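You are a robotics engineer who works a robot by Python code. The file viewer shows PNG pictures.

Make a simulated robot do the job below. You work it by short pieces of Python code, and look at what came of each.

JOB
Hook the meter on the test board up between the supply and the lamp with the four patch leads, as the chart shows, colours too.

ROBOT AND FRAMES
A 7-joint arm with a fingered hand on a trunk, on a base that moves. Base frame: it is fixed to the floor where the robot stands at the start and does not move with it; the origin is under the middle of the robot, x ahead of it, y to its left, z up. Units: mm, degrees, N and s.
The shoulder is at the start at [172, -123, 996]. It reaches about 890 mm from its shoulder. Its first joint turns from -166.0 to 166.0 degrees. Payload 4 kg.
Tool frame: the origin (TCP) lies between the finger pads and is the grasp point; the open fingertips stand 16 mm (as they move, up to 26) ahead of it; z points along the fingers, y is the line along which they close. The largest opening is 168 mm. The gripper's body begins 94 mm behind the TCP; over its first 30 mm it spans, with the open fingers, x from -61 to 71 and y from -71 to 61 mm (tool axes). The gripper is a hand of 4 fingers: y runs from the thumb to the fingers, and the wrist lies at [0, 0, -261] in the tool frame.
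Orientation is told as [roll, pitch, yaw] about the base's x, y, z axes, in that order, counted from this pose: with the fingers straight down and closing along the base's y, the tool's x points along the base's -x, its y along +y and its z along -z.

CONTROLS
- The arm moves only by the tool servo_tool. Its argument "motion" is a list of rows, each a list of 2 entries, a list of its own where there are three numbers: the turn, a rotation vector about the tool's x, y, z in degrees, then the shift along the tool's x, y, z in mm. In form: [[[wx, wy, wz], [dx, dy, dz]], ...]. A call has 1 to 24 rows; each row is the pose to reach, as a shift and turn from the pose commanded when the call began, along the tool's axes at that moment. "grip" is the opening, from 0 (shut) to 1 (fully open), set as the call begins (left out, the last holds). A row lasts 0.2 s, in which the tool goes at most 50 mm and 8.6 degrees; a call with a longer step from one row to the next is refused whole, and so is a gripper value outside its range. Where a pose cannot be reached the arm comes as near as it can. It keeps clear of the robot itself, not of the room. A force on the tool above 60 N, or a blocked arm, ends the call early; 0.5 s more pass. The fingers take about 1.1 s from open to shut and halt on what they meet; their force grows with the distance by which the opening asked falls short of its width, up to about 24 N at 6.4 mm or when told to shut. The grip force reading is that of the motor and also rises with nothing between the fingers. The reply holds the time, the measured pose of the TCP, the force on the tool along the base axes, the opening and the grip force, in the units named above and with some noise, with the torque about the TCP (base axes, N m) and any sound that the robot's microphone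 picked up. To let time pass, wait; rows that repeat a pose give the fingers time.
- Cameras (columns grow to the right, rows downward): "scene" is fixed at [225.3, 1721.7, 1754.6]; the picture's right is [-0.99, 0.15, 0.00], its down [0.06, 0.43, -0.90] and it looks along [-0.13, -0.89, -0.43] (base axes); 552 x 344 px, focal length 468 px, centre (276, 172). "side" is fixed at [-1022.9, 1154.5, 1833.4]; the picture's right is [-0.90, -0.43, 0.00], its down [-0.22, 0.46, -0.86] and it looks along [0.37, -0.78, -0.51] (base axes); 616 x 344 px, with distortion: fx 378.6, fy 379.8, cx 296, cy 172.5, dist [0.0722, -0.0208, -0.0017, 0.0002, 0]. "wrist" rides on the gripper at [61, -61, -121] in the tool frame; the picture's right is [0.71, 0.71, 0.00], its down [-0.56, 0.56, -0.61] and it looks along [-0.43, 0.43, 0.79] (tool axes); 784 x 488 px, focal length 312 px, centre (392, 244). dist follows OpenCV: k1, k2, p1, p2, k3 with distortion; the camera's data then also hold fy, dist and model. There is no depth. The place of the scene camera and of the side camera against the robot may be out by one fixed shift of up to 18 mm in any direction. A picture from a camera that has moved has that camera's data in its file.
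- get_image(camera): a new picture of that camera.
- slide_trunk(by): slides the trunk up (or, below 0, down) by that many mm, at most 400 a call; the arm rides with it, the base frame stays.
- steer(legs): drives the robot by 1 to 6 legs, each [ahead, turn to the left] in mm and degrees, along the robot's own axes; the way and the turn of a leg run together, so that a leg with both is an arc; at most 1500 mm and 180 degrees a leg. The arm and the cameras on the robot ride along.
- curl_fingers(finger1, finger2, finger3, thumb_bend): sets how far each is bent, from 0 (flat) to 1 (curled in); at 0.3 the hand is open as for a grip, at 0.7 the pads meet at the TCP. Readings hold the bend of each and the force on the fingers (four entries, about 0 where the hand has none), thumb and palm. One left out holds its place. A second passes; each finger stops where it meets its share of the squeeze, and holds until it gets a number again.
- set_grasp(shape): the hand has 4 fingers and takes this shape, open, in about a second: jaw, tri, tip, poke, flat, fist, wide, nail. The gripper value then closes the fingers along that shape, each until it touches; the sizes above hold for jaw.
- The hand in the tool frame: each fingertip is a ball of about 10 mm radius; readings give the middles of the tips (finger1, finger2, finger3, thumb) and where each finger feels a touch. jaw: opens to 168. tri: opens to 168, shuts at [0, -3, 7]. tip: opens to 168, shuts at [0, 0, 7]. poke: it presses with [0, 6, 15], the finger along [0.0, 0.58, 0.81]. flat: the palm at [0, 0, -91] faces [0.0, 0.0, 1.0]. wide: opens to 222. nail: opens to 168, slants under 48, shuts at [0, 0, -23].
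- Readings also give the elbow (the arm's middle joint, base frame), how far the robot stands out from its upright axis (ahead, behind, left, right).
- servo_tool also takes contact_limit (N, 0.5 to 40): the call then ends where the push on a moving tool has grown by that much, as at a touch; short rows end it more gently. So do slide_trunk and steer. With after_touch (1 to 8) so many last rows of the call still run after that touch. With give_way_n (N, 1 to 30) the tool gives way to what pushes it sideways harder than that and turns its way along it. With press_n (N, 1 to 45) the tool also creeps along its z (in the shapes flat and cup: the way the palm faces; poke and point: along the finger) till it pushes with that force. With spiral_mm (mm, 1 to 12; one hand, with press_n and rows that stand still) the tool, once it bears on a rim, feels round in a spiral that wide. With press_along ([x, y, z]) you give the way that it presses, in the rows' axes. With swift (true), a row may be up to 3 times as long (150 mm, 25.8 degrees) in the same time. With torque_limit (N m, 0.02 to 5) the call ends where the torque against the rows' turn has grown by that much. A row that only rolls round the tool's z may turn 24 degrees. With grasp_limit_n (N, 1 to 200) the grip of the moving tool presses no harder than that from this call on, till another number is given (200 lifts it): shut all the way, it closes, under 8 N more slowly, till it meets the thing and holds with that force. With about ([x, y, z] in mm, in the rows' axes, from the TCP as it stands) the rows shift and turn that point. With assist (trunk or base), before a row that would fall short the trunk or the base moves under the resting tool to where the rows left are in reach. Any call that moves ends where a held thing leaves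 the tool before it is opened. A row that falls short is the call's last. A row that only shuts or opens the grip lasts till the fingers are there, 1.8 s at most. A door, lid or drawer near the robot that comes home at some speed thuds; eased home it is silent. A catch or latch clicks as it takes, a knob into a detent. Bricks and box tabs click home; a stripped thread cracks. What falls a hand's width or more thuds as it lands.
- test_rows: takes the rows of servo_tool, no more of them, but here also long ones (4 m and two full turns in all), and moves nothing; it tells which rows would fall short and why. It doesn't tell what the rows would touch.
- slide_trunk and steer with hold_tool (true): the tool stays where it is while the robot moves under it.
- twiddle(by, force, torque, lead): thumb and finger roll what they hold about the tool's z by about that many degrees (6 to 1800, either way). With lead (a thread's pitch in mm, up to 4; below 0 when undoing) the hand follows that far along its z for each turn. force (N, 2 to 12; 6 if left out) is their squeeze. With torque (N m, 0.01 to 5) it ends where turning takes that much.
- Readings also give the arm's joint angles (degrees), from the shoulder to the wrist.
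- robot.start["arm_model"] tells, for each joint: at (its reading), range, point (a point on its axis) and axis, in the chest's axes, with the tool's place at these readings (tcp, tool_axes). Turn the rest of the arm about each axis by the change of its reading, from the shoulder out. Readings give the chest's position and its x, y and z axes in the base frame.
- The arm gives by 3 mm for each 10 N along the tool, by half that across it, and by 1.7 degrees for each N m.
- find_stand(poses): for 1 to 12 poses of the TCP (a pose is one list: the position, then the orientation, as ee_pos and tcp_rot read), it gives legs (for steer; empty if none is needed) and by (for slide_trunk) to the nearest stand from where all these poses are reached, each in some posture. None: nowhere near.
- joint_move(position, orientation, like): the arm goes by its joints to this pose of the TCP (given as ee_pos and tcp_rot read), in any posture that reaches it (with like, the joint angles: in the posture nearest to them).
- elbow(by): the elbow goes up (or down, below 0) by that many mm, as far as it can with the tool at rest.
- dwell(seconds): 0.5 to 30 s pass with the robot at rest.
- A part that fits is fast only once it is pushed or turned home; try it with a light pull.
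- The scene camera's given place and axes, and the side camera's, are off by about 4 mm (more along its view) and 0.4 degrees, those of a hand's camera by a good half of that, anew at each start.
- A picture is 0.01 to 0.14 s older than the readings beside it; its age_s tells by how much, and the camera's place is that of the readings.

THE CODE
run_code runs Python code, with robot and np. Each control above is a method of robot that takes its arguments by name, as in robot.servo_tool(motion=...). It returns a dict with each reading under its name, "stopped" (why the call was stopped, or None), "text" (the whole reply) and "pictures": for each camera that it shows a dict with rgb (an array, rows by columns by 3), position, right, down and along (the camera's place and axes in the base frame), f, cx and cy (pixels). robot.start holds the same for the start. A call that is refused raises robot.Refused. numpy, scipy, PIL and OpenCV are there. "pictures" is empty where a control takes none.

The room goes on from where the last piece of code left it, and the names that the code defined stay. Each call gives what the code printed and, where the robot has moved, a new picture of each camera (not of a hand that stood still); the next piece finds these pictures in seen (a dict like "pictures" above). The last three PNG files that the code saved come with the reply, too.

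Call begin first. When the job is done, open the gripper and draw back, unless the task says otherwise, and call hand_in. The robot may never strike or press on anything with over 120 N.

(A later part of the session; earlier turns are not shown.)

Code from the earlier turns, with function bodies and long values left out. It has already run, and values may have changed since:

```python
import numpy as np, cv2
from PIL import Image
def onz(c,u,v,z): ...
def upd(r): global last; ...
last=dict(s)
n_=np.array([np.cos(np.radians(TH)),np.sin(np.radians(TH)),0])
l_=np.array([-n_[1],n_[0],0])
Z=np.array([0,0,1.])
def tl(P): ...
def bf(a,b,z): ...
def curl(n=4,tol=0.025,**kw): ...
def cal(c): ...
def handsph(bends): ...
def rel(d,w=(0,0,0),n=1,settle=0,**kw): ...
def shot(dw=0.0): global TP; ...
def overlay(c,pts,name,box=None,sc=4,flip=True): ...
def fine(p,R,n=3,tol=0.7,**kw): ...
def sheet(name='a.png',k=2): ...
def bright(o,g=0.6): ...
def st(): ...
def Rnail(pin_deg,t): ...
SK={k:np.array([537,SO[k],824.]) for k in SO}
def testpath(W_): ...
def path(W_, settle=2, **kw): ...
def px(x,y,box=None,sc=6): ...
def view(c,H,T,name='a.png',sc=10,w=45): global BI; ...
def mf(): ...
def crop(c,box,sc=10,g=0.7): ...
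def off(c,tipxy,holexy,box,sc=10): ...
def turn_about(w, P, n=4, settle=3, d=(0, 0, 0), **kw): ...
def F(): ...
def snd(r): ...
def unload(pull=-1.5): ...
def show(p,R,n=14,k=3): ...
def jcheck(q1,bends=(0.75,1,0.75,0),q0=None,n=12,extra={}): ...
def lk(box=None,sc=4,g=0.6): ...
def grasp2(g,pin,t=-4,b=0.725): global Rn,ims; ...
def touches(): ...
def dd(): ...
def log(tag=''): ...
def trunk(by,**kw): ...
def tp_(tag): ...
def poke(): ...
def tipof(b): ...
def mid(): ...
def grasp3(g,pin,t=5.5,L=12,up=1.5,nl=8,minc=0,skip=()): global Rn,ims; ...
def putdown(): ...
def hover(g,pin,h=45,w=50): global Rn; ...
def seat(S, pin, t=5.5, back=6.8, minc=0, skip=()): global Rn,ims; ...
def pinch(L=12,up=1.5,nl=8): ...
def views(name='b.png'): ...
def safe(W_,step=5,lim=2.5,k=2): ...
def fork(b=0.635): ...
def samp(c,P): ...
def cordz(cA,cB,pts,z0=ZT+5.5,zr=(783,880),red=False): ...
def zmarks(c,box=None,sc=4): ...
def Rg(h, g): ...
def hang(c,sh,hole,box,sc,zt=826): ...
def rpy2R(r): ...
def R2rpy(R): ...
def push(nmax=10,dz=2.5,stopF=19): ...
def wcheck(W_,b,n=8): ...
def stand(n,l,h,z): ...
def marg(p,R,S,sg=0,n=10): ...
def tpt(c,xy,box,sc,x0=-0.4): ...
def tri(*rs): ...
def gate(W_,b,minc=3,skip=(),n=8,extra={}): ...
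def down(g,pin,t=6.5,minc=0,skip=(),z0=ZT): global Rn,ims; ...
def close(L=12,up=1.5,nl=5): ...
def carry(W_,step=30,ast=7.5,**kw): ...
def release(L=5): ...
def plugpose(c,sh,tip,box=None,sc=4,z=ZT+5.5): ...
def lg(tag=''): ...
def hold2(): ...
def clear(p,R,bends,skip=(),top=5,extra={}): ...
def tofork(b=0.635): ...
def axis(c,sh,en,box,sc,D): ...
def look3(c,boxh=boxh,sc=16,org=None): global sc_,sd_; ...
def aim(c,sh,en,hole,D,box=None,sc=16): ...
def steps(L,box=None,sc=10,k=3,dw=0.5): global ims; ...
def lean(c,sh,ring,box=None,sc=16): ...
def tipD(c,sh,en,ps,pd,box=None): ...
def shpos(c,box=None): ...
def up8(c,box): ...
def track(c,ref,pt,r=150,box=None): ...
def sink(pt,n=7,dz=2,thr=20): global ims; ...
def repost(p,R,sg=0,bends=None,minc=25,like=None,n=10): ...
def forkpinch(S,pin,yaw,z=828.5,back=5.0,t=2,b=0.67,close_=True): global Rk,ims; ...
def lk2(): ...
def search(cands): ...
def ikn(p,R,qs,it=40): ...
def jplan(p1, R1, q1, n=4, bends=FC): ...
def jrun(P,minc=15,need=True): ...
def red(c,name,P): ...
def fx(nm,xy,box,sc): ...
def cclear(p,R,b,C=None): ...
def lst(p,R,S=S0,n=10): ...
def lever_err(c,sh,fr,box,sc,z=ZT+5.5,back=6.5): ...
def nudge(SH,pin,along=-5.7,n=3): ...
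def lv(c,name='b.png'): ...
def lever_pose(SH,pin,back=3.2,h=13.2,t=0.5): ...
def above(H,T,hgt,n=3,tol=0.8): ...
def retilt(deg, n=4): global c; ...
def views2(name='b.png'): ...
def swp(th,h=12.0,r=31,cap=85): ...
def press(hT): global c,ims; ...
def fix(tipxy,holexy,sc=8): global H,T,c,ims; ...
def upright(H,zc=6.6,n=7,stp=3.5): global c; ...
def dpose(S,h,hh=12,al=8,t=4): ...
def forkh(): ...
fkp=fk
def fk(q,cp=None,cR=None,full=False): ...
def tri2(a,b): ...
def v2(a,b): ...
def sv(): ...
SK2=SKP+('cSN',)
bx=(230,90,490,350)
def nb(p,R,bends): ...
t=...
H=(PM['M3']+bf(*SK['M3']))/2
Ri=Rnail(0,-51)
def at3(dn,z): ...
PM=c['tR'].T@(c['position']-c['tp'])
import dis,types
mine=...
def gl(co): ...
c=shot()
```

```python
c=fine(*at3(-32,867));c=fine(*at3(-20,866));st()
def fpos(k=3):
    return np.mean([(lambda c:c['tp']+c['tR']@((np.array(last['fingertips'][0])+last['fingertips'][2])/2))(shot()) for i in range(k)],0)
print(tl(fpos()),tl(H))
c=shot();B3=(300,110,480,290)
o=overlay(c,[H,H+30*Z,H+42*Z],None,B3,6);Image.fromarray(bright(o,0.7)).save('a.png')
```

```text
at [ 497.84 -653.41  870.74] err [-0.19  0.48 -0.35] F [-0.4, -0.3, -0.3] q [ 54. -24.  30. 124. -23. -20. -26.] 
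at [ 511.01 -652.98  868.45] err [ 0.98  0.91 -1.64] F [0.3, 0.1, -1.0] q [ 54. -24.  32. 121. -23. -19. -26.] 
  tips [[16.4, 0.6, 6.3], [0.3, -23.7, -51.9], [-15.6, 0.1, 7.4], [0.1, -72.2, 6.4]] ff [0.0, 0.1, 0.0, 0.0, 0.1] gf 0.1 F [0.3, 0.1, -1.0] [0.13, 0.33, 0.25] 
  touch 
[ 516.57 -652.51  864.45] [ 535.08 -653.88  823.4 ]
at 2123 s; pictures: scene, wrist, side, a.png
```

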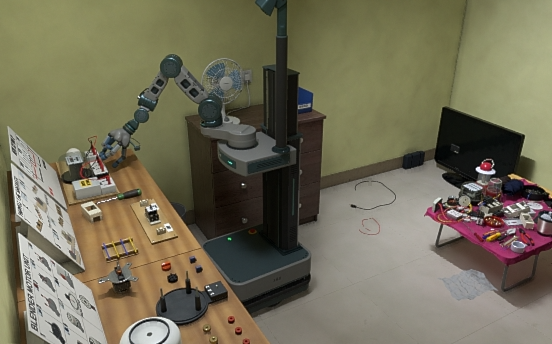

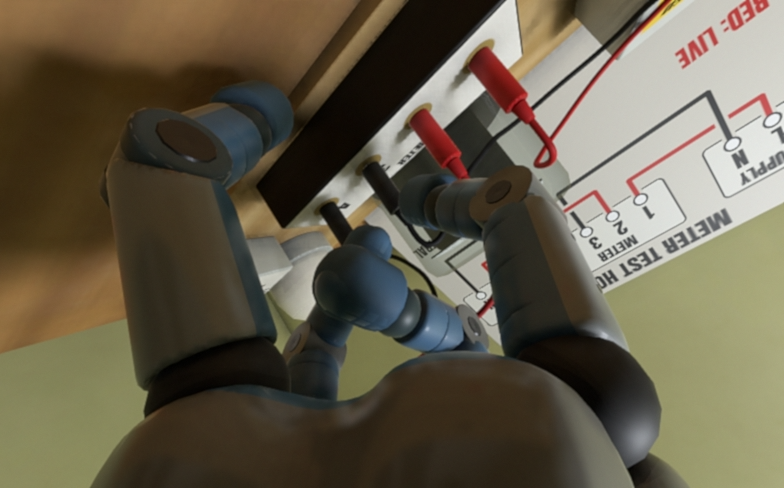

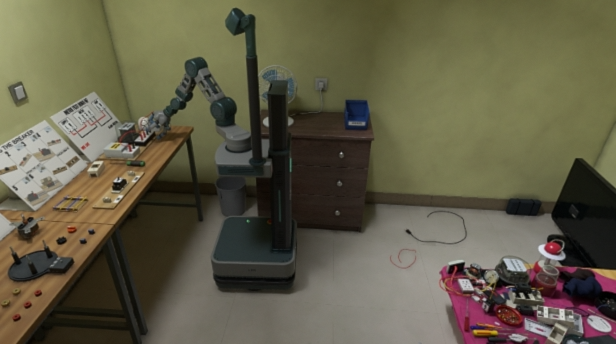

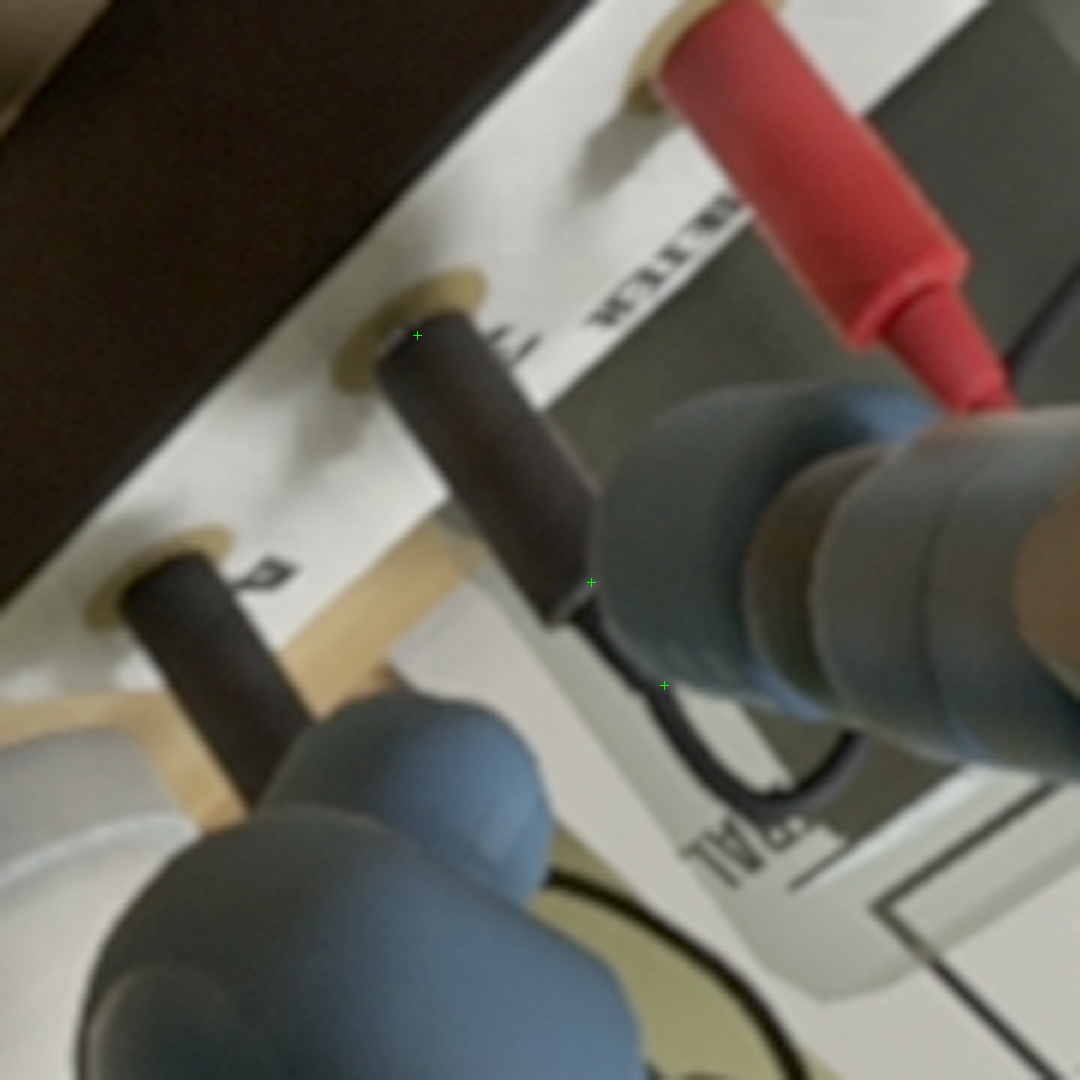

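```python
ims=[]
for dn,z in ((-9,864),(0,863.5),(0,861.5)):
    G=H+dn*n_;G[2]=z;e=G-fpos()
    r=rel(e,n=max(1,int(np.linalg.norm(e)/3)),settle=2,contact_limit=1.8);print(tl(fpos()).round(1),r['stopped'],F(),last['finger forces'][:5],touches())
    ims.append(crop(shot(),B3,4))
    if r['stopped']:break
sheet(k=3);views()
```

```text
[ 524.2 -654.5  865.5] None [ 0.5 -0.6 -0.2] [0.0, 0.1, 0.0, 0.0, 0.0] [None, None, None, None]
[ 535.6 -653.4  863. ] None [ 0.2 -0.   0. ] [0.1, 0.0, 0.1, 0.1, 0.1] [None, None, None, None]
[ 537.6 -653.5  861.6] None [-0.2  0.2  0. ] [0.1, 0.0, 0.0, 0.0, 0.1] [None, None, None, None]
at 2126 s; pictures: scene, wrist, side, b.png
```

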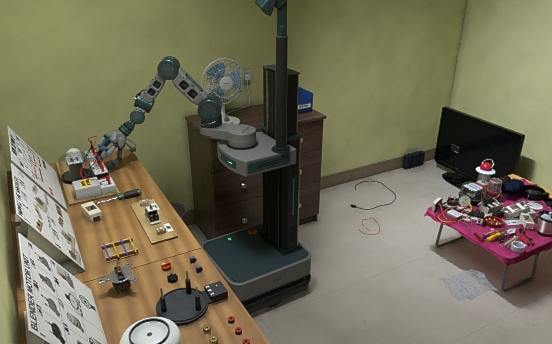

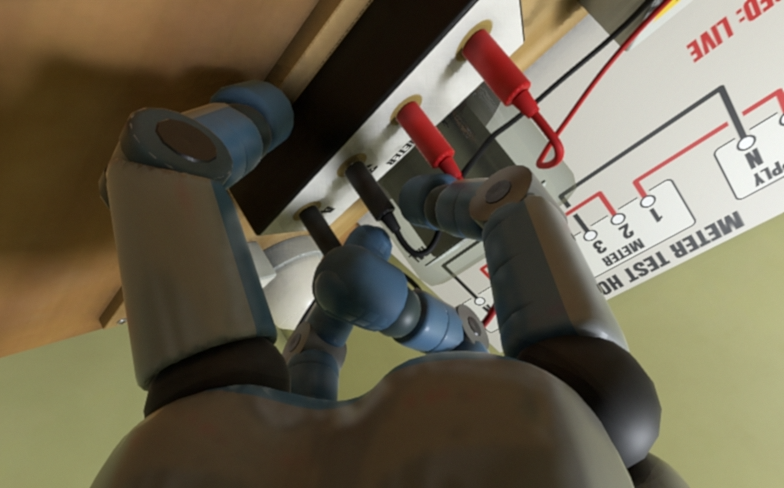

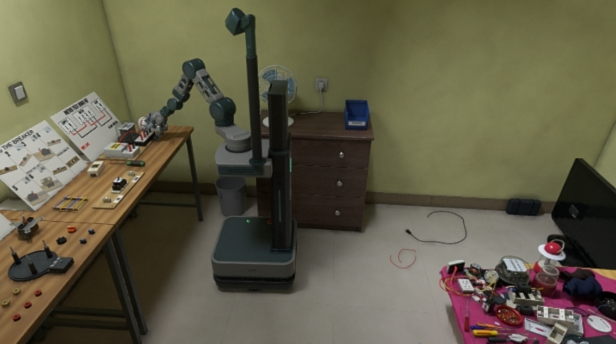

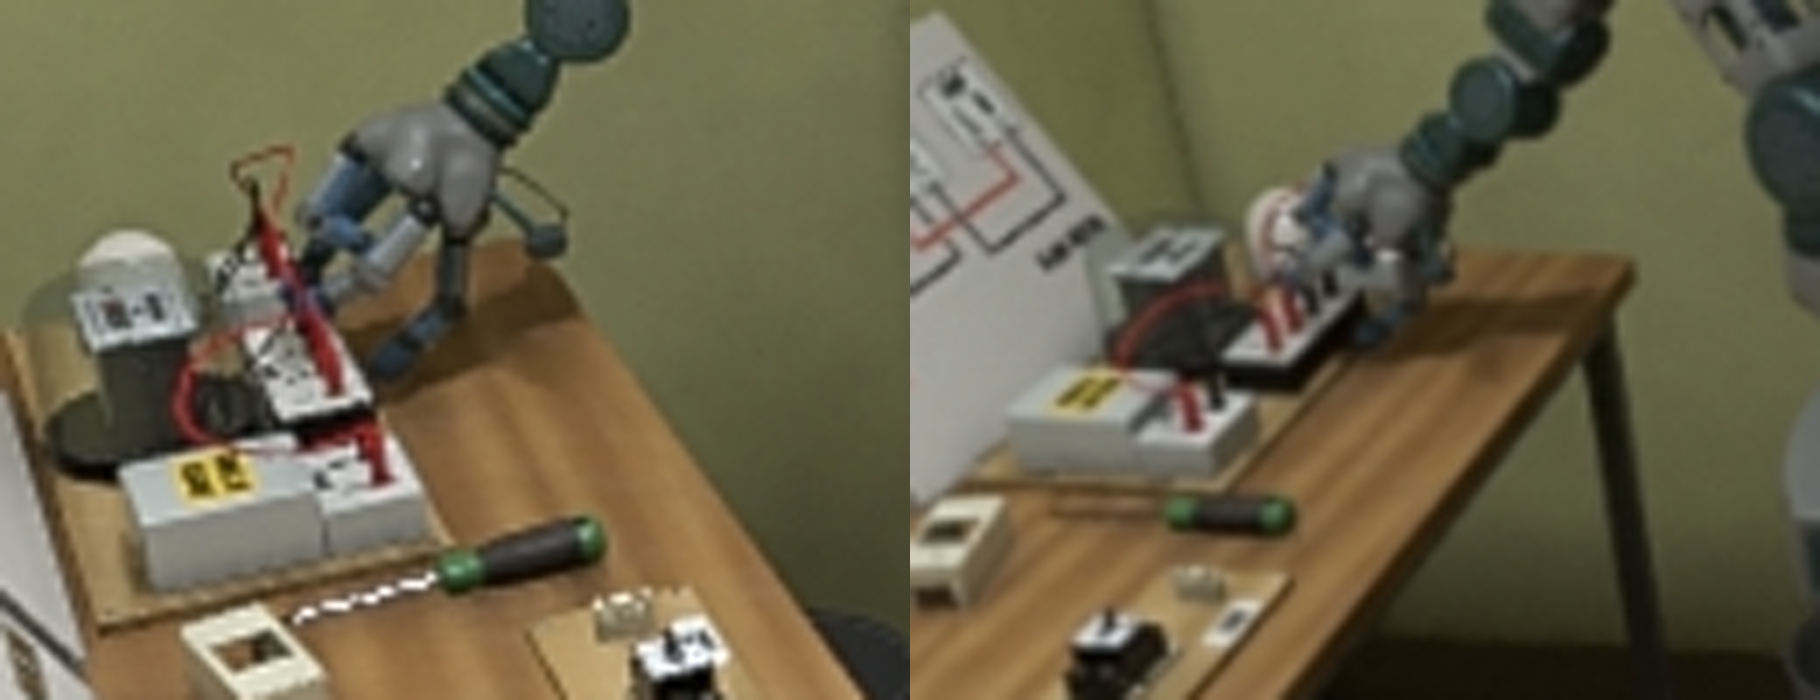

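```python
for k in range(3):
    G=H.copy();G[2]=861.5;e=G-fpos(4);print(tl(e).round(1))
    if np.linalg.norm(e[:2])<0.9 and abs(e[2])<1:break
    rel(e,n=1,settle=2)
ims=[crop(shot(),B3,4)]
for b in (0.695,0.72):
    upd(robot.curl_fingers(finger1=b,finger3=b));st()
ims.append(crop(shot(),B3,4));sheet(k=2);print(tl(fpos()))
```

```text
[-2.5 -0.4 -0.1]
[ 0.8  0.4 -0.3]
  tips [[11.2, -0.5, 6.8], [0.3, -23.7, -51.9], [-12.0, 0.0, 6.9], [0.1, -72.2, 6.4]] ff [1.7, 0.0, 1.1, 0.0, 0.1] gf 1.0 F [0.9, 0.3, 1.1] [-0.41, 0.07, 0.28] 
  touch [[4.5, -4.3, 9.9], -, [-4.7, -3.2, 9.4], -]
  tips [[12.8, -0.3, 5.6], [0.3, -23.7, -51.9], [-9.0, 0.5, 6.0], [0.1, -72.2, 6.4]] ff [6.5, 0.1, 6.8, 0.0, 0.0] gf 6.3 F [0.5, -0.7, -0.1] [0.59, -0.26, 0.52] 
  touch [[4.6, -1.2, 7.0], -, [-1.9, -1.1, 8.1], -]
[ 533.28 -653.04  862.39]
at 2129 s; pictures: scene, wrist, side, a.png
```

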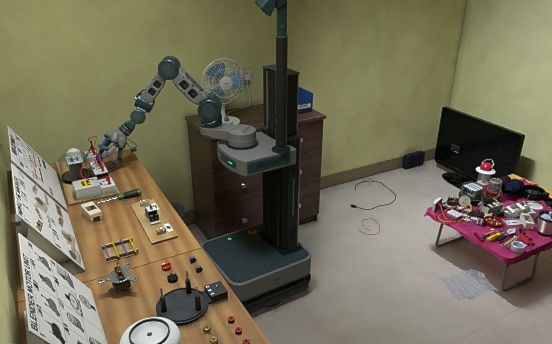

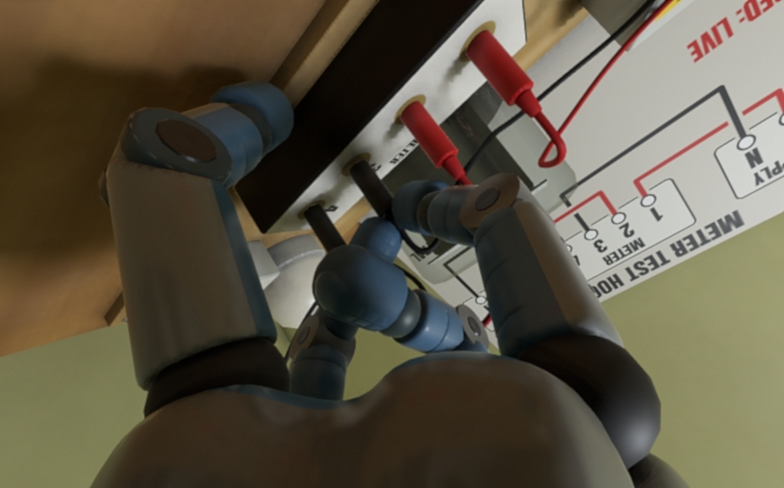

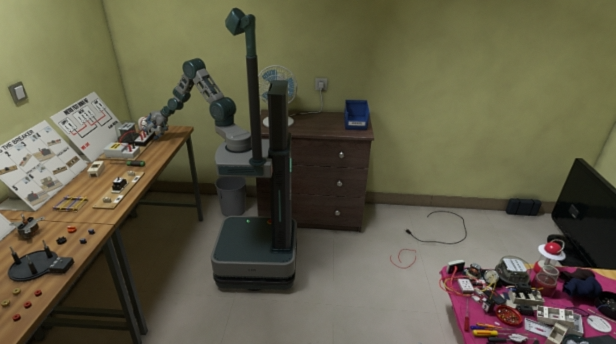

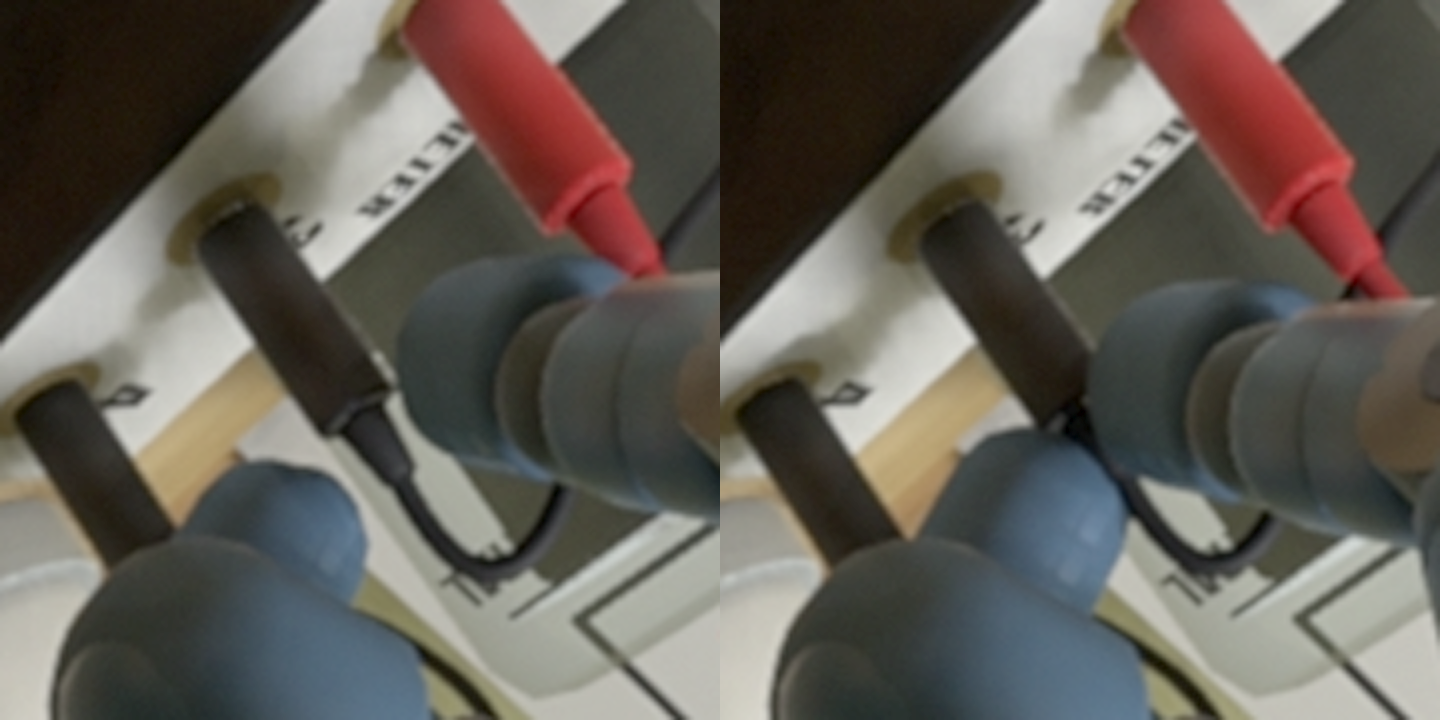

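```python
c=push(10,dz=2.2);st();ims=[crop(c,B3,4)];sheet(k=1)
```

```text
[ 533.1 -654.7  860.5] [ 0.4 -0.3  4.1] [] 7.6 [[4.5, -0.7, 6.8], [-1.9, -0.7, 8.2]]
[ 535.3 -655.4  860.6] [-0.4 -0.2  7.4] [] 8.9 [[6.0, -1.3, 8.0], [-2.8, -2.4, 8.1]]
[ 535.2 -654.7  858.1] [-0.4  0.5  8.9] [] 7.6 [[6.1, -3.0, 8.1], [-2.7, -0.4, 7.8]]
[ 533.6 -655.   859.2] [-0.2  0.9 11.7] [] 8.5 [[6.7, -3.4, 8.8], [-3.1, -1.9, 7.9]]
[ 533.6 -654.4  857.8] [-1.2  0.2 15.8] [] 10.0 [[5.5, -2.7, 10.2], [-3.8, -2.7, 7.8]]
[ 534.4 -653.8  859.8] [-1.2  1.6 18.8] [] 12.9 [[5.4, -3.4, 7.7], [-4.3, -2.8, 8.0]]
[ 533.7 -654.8  859. ] [-0.1  1.  22.2] [] 14.4 [[5.5, -3.3, 7.9], [-4.2, -1.9, 8.3]]
  tips [[11.9, -0.2, 6.0], [0.3, -23.7, -51.9], [-9.0, 0.5, 6.0], [0.1, -72.2, 6.4]] ff [18.3, 0.0, 14.4, 0.0, 0.0] gf 16.0 F [-1.4, 0.2, 22.8] [-0.45, 0.89, 22.16] 
  touch [[5.5, -3.3, 7.9], -, [-4.2, -1.9, 8.3], -]
at 2138 s; pictures: scene, wrist, side, a.png
```

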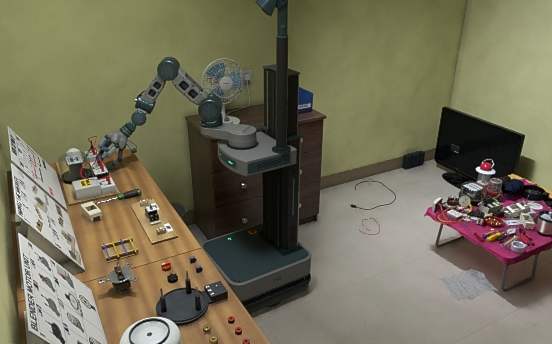

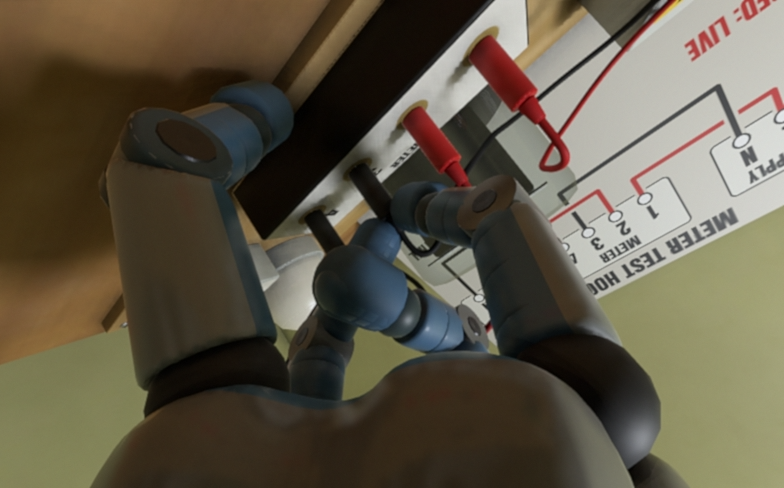

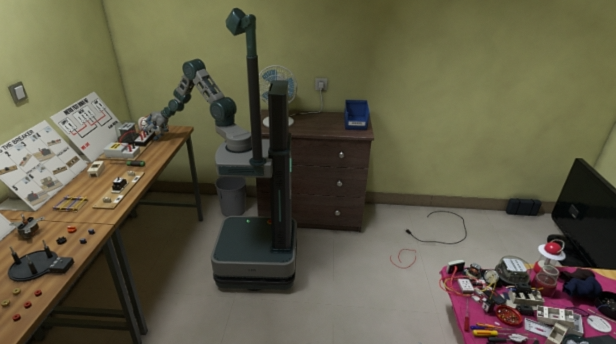

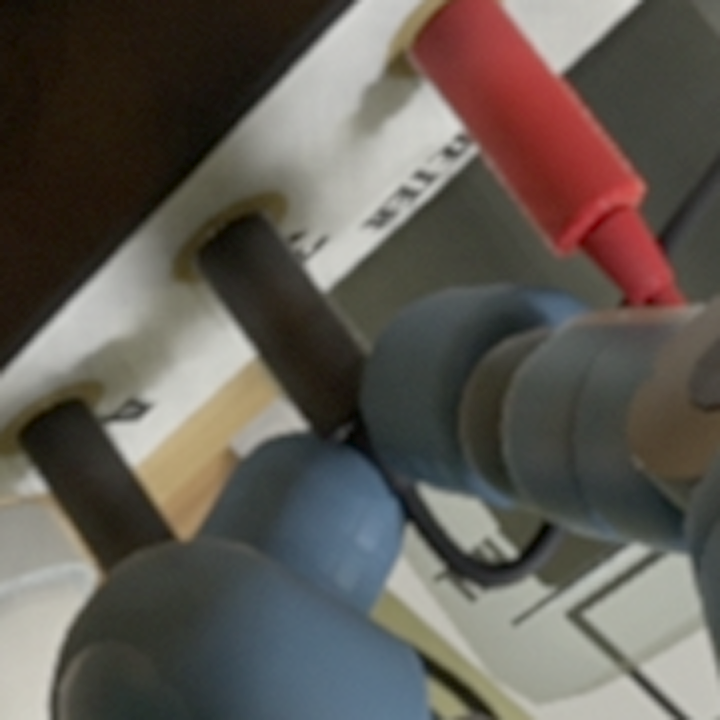

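```python
unload(pull=-0.6)
upd(robot.curl_fingers(finger1=0.685,finger3=0.685));curl(finger1=0.668,finger3=0.668,tol=0.01);st()
ims=[crop(shot(),B3,4)]
for d in (12*(-n_)+2*Z,25*(-n_)+4*Z):
    r=rel(d,n=5,settle=2,contact_limit=2.5);print(tl(fpos()).round(1),r['stopped'],F(),touches())
    if r['stopped']:break
c=shot();ims.append(crop(c,B3,4));sheet(k=2)
```

```text
up [ 528.3 -655.3  862.1] [ 0.3  0.1 16.8] [] 13.0
  up [ 528.4 -653.7  862.4] [0.3 0.5 9.6] [] 10.4
  up [ 527.5 -653.7  863.1] [ 1.  -0.6  4.2] [] 8.7
  up [ 528.7 -654.7  864.4] [1.3 0.6 0.9] [] 7.4
  up [ 528.3 -654.5  864.7] [ 1.4 -0.1  0.1] [] 6.8
  up [ 529.  -655.   865.7] [ 0.  -0.1 -4.7] [] 5.4
fingers gap 59.6 bend [0.66, 1.0, 0.66, 0.4] tips [[17.9, 0.8, 5.2], [0.3, -23.7, -51.9], [-18.2, -0.5, 7.3], [0.1, -72.2, 6.4]] gf 0.1 [0.0, 0.0, 0.1, 0.0, 0.1, 0.0]
  tips [[17.9, 0.8, 5.2], [0.3, -23.7, -51.9], [-18.2, -0.5, 7.3], [0.1, -72.2, 6.4]] ff [0.0, 0.0, 0.1, 0.0, 0.1] gf 0.1 F [0.0, 0.5, 0.8] [-0.22, -0.05, -0.01] 
  touch 
[ 519.2 -654.4  866.6] None [-0.3  0.1  0.1] [None, None, None, None]
[ 496.4 -655.6  869.1] None [-0.2  0.1 -0.1] [None, None, None, None]
at 2151 s; pictures: scene, wrist, side, a.png
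```

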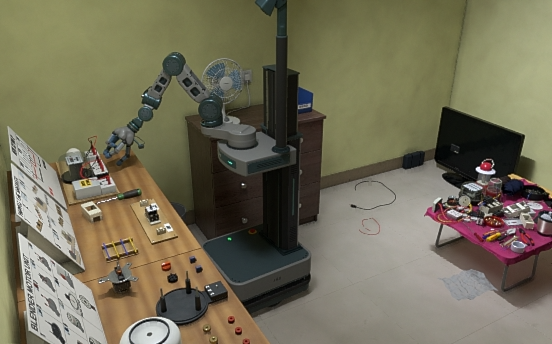

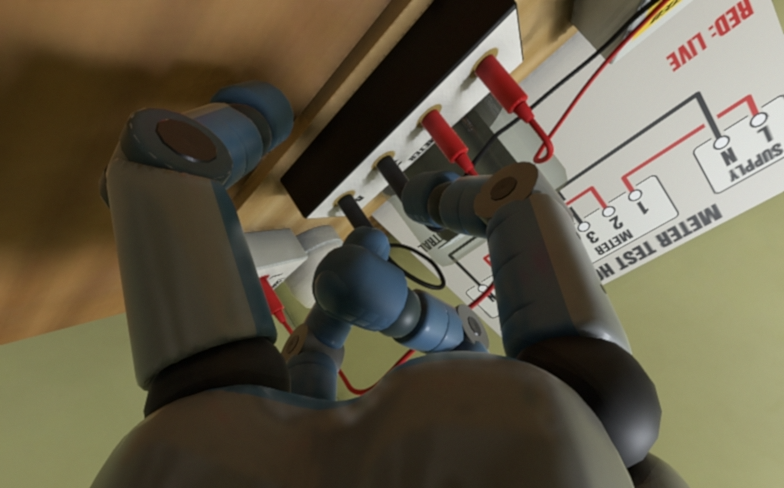

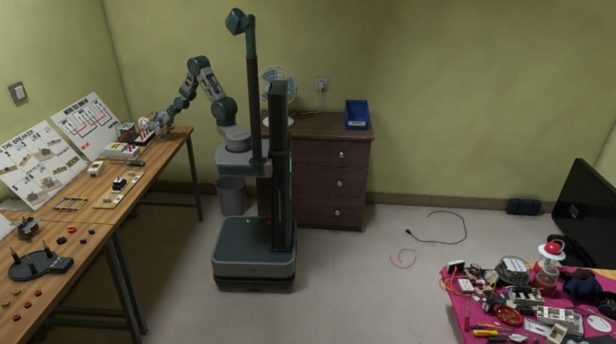

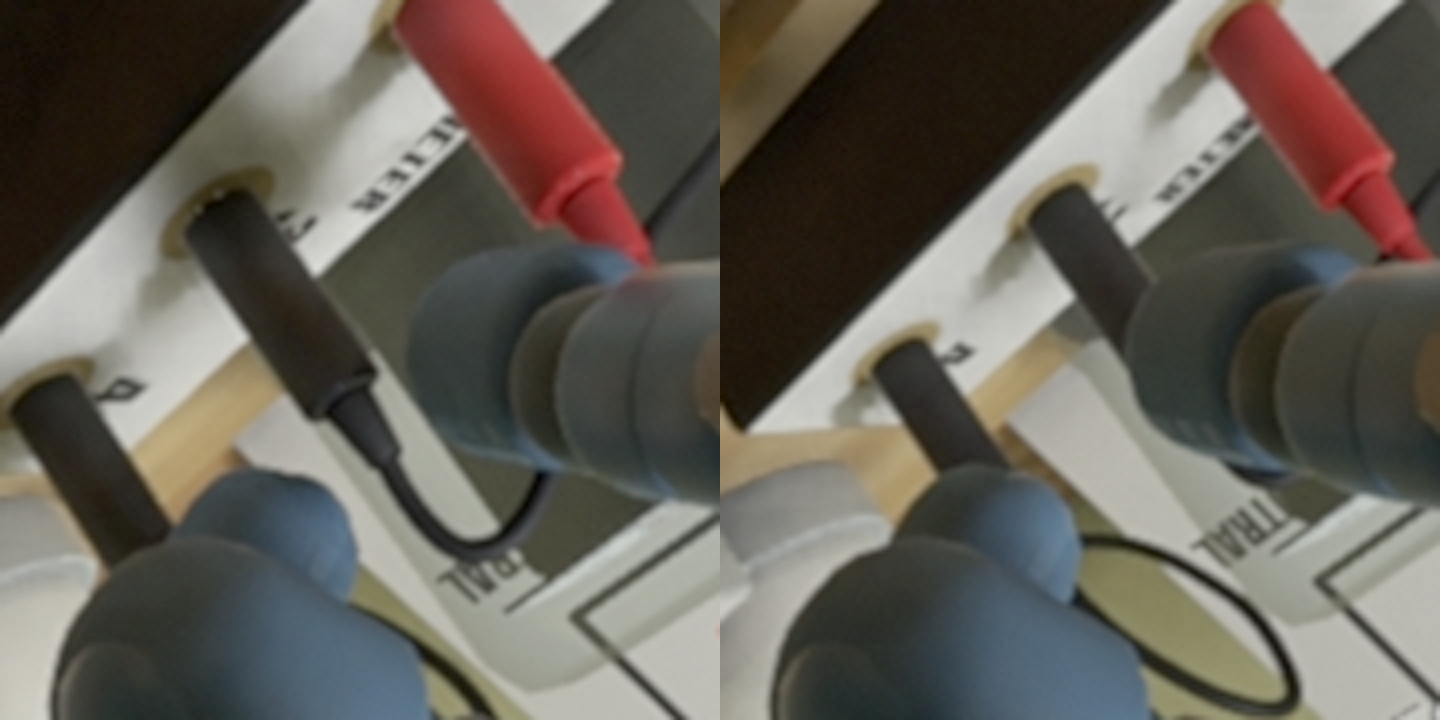

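```python
def elev(c,l0,l1,z0=812,z1=875,sc=9):
    cc=cal(c);ls=np.arange(l1,l0,-1/sc);zs=np.arange(z1,z0,-1/sc);ZZ,LL=np.meshgrid(zs,ls,indexing='ij')
    NN=538.4+(LL+429.4)*0.015
    Q=NN[...,None]*n_+LL[...,None]*l_+ZZ[...,None]*Z-cc['position'];w=np.maximum(Q@cc['along'],1e-3)
    u=Q@cc['right']/w*cc['f']+cc['cx'];v=Q@cc['down']/w*cc['f']+cc['cy']
    return bright(cv2.remap(cc['rgb'],u.astype(np.float32),v.astype(np.float32),cv2.INTER_CUBIC),0.7)
c=path([fkp(485,-690,885,0,-55)],step=10)
curl(thumb_bend=0.62,finger1=0.64,finger3=0.64);curl(thumb_bend=0.62)
th=last['fingertips'][3];IB=((22,6),1.0,(22,6),(-th[1],th[2]))
W=[fkp(490,-705,868,0,-68)];gate(W,IB,8)
c=path(W,step=8);c=shot(0.5);print(tl(c['position']))
Image.fromarray(elev(c,-715,-555)).save('a.png')
```

```text
at [ 478.76 -690.48  888.22] err [-0.92 -0.48 -0.5 ] 0.3 q [ 60. -23.  29. 125. -30. -20. -33.] hold 0.0 chest 1060.6
fingers gap 20.4 bend [0.64, 1.0, 0.64, 0.62] tips [[22.6, 0.6, 5.5], [0.3, -23.7, -51.9], [-22.1, -0.2, 7.3], [0.6, -28.2, 7.3]] gf 0.1 [0.0, 0.0, 0.1, 0.0, 0.0, 0.0]
fingers gap 19.7 bend [0.64, 1.0, 0.64, 0.62] tips [[22.6, 0.6, 5.5], [0.3, -23.7, -51.9], [-22.1, -0.2, 7.3], [-0.3, -27.5, 6.8]] gf 0.0 [0.0, 0.0, 0.1, 0.0, 0.0, 0.1]
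(10.2, 'archR2', 'f3tip') every row is in reach
at [ 484.59 -703.41  871.17] err [0.62 1.59 0.73] 0.2 q [ 69. -28.  47. 120. -47. -38. -50.] hold 0.0 chest 1060.6
[ 349.51 -642.64  859.4 ]
at 2155 s; pictures: scene, wrist, side, a.png
```

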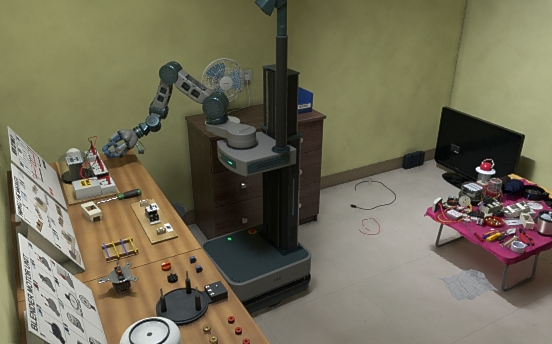

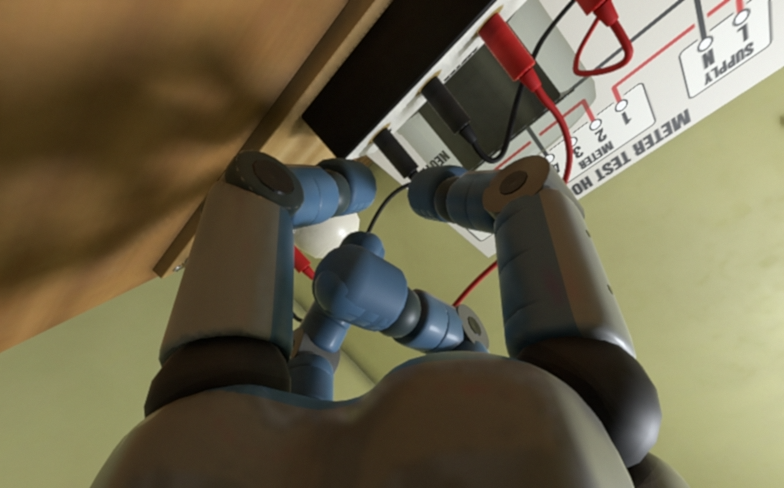

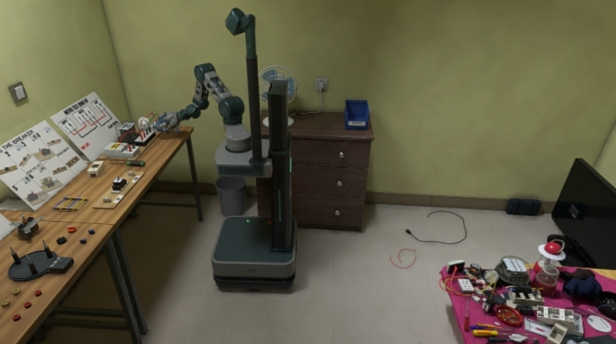

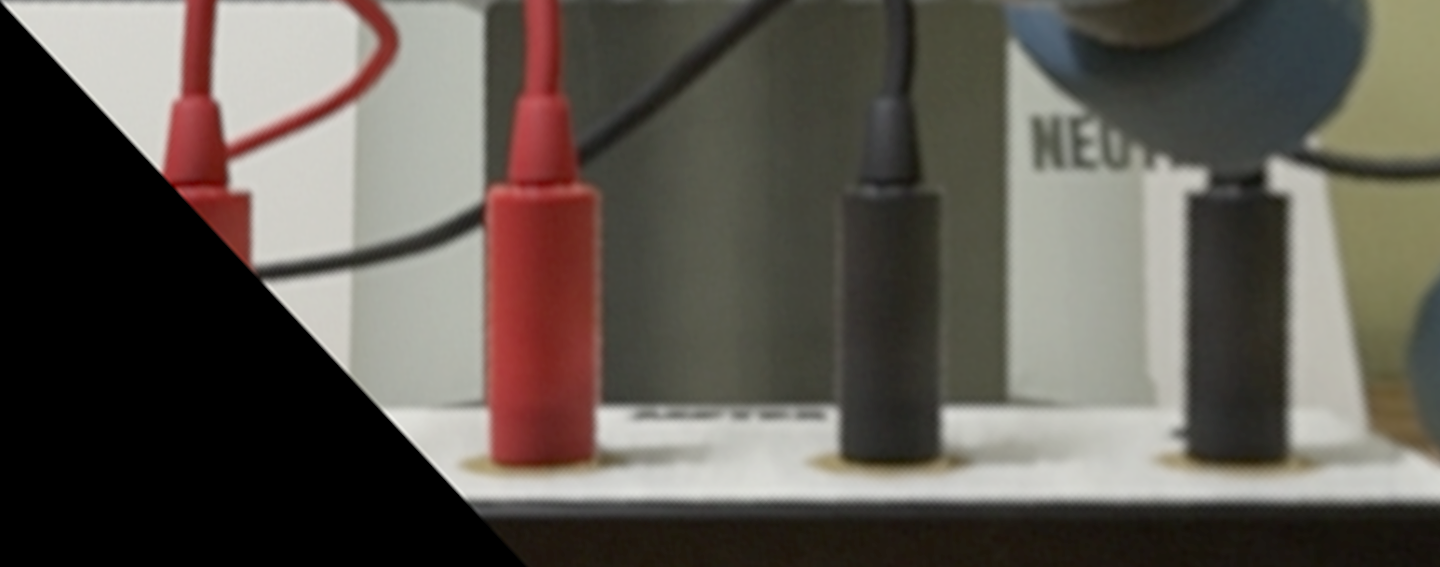

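```python
W=[fkp(470,-720,875,-3,-66),fkp(465,-800,875,-6,-66),fkp(472,-850,868,-8,-68)];gate(W,IB,8)
c=path(W,step=10);c=shot(0.5);print(tl(c['position']))
Image.fromarray(elev(c,-870,-670,sc=8)).save('a.png')
```

```text
(13.3, 'archR2', 'f3tip') (26.1, 'archR2', 'f1tip') (26.5, 'archR2', 'f1tip') every row is in reach
at [ 465.53 -848.59  871.  ] err [-0.5   0.57  0.56] 0.6 q [ 72. -18.  52. 104. -46. -27. -45.] hold 0.0 chest 1060.6
[ 340.91 -768.3   860.  ]
at 2160 s; pictures: scene, wrist, side, a.png
```

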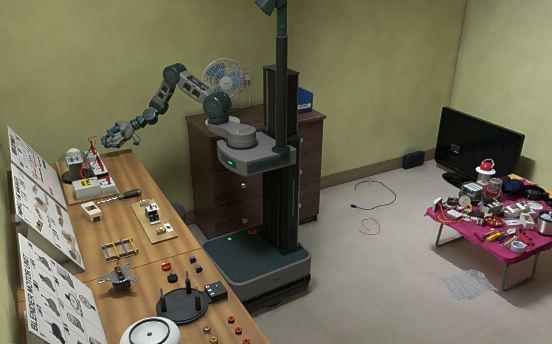

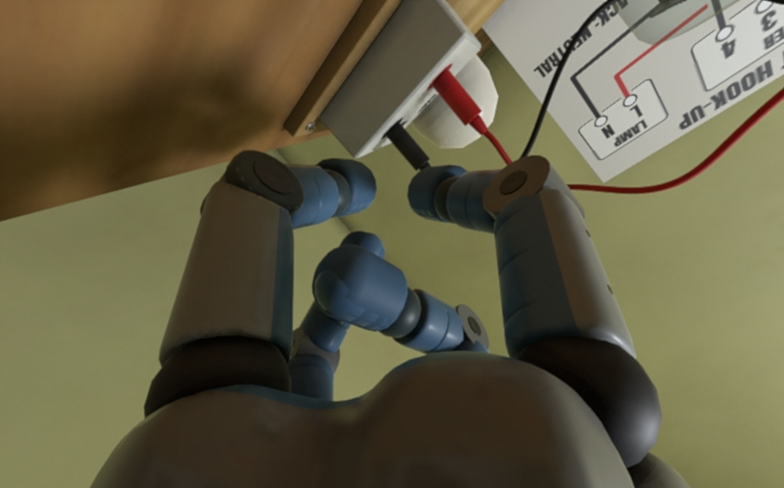

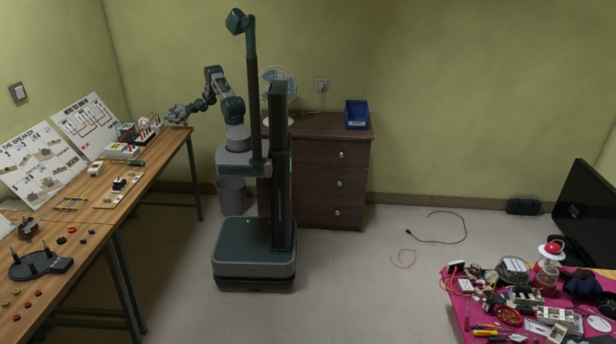

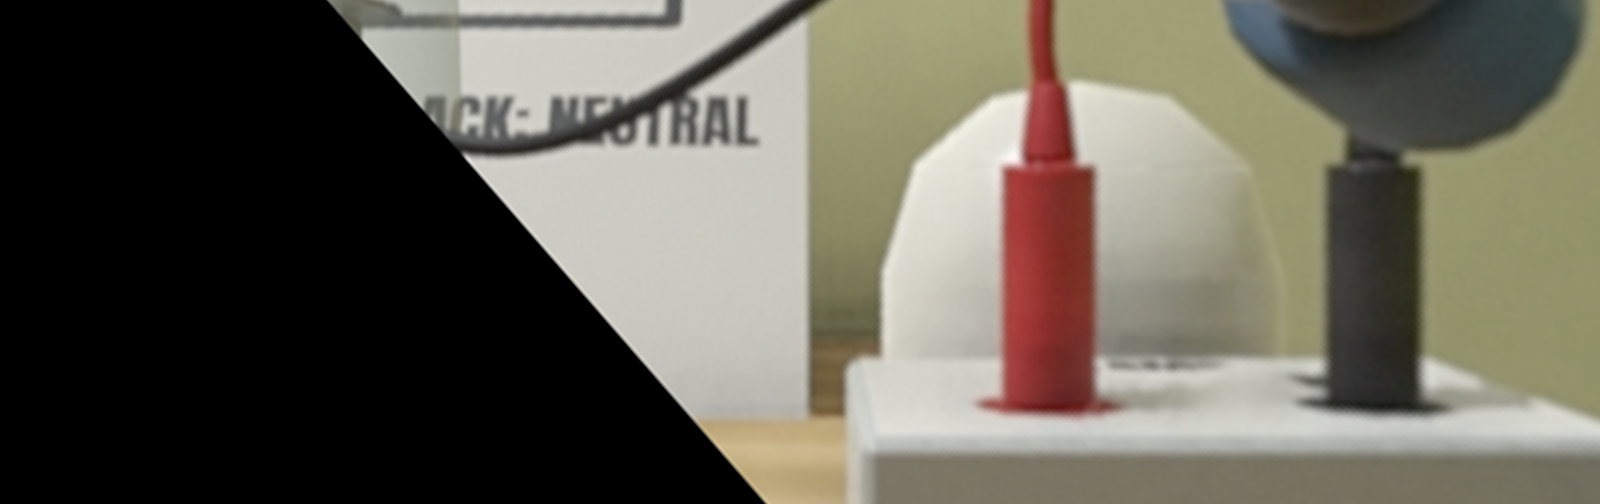

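```python
W=[fkp(465,-800,878,-6,-66),fkp(468,-700,878,0,-66),fkp(490,-630,868,0,-67)];gate(W,IB,8)
c=path(W,step=12);c=shot(0.5);ims=[elev(c,-660,-500,sc=9)]
W=[fkp(495,-560,872,-4,-62),fkp(497,-500,870,-6,-60)]
print(testpath(W)[:300],[clear(*w,IB,top=1) for w in W]);sheet(k=1)
```

```text
(26.0, 'archR2', 'f1tip') (28.1, 'archR2', 'f3tip') (21.3, 'archR2', 'f3tip') every row is in reach
at [ 482.55 -631.    867.71] err [-1.47 -1.   -2.83] 0.3 q [ 63. -32.  42. 131. -41. -49. -46.] hold 0.0 chest 1060.4
every row is in reach [[(25.2, 'pM1', 'f3tip')], [(20.3, 'pSN', 'f1tip')]]
at 2165 s; pictures: scene, wrist, side, a.png
```

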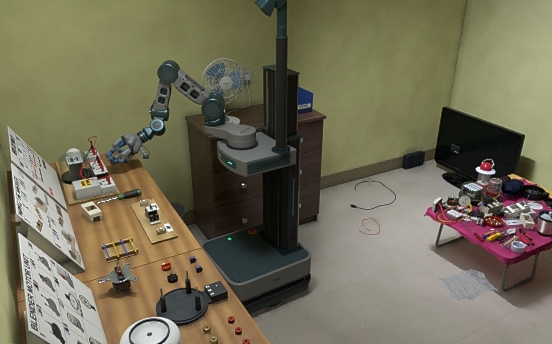

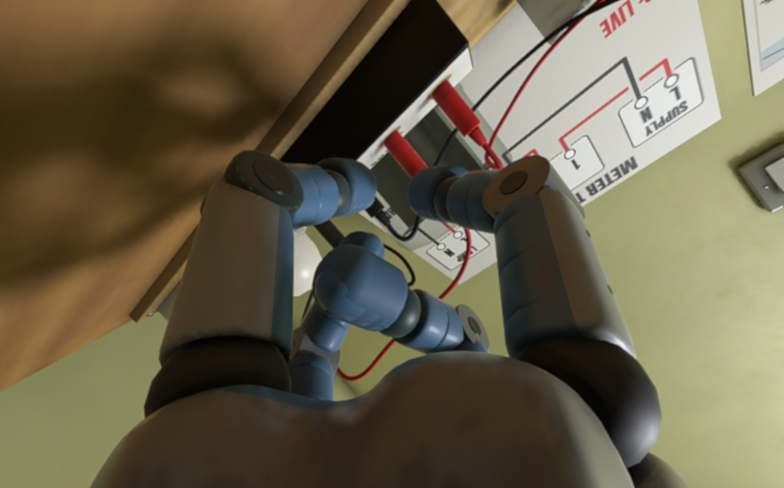

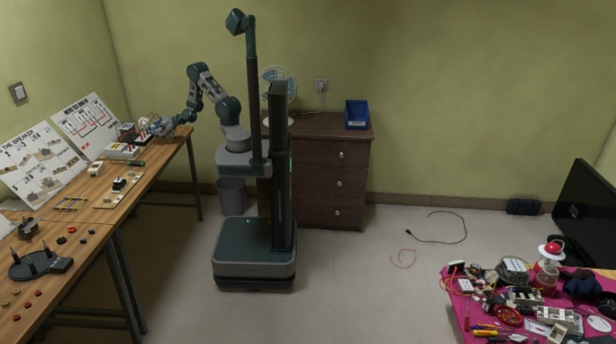

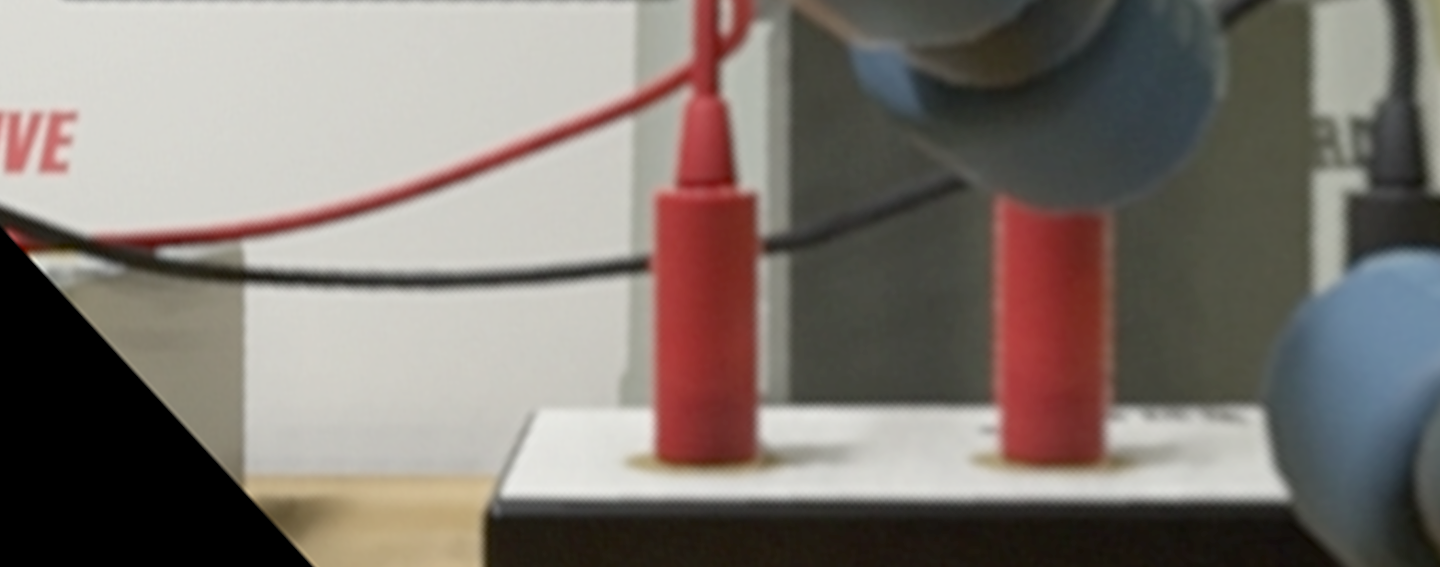

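```python
gate(W,IB,8);c=path(W,step=10);c=shot(0.5);print(tl(c['position']));Image.fromarray(elev(c,-520,-380,sc=9)).save('a.png')
```

```text
(25.2, 'pM1', 'f3tip') (20.3, 'pSN', 'f1tip') every row is in reach
at [ 491.42 -498.21  873.11] err [ 0.02  1.2  -0.14] 0.4 q [ 30. -33.  26. 146.  16. -52.  18.] hold 0.0 chest 1063.4
[ 362.99 -424.48  880.3 ]
at 2169 s; pictures: scene, wrist, side, a.png
```

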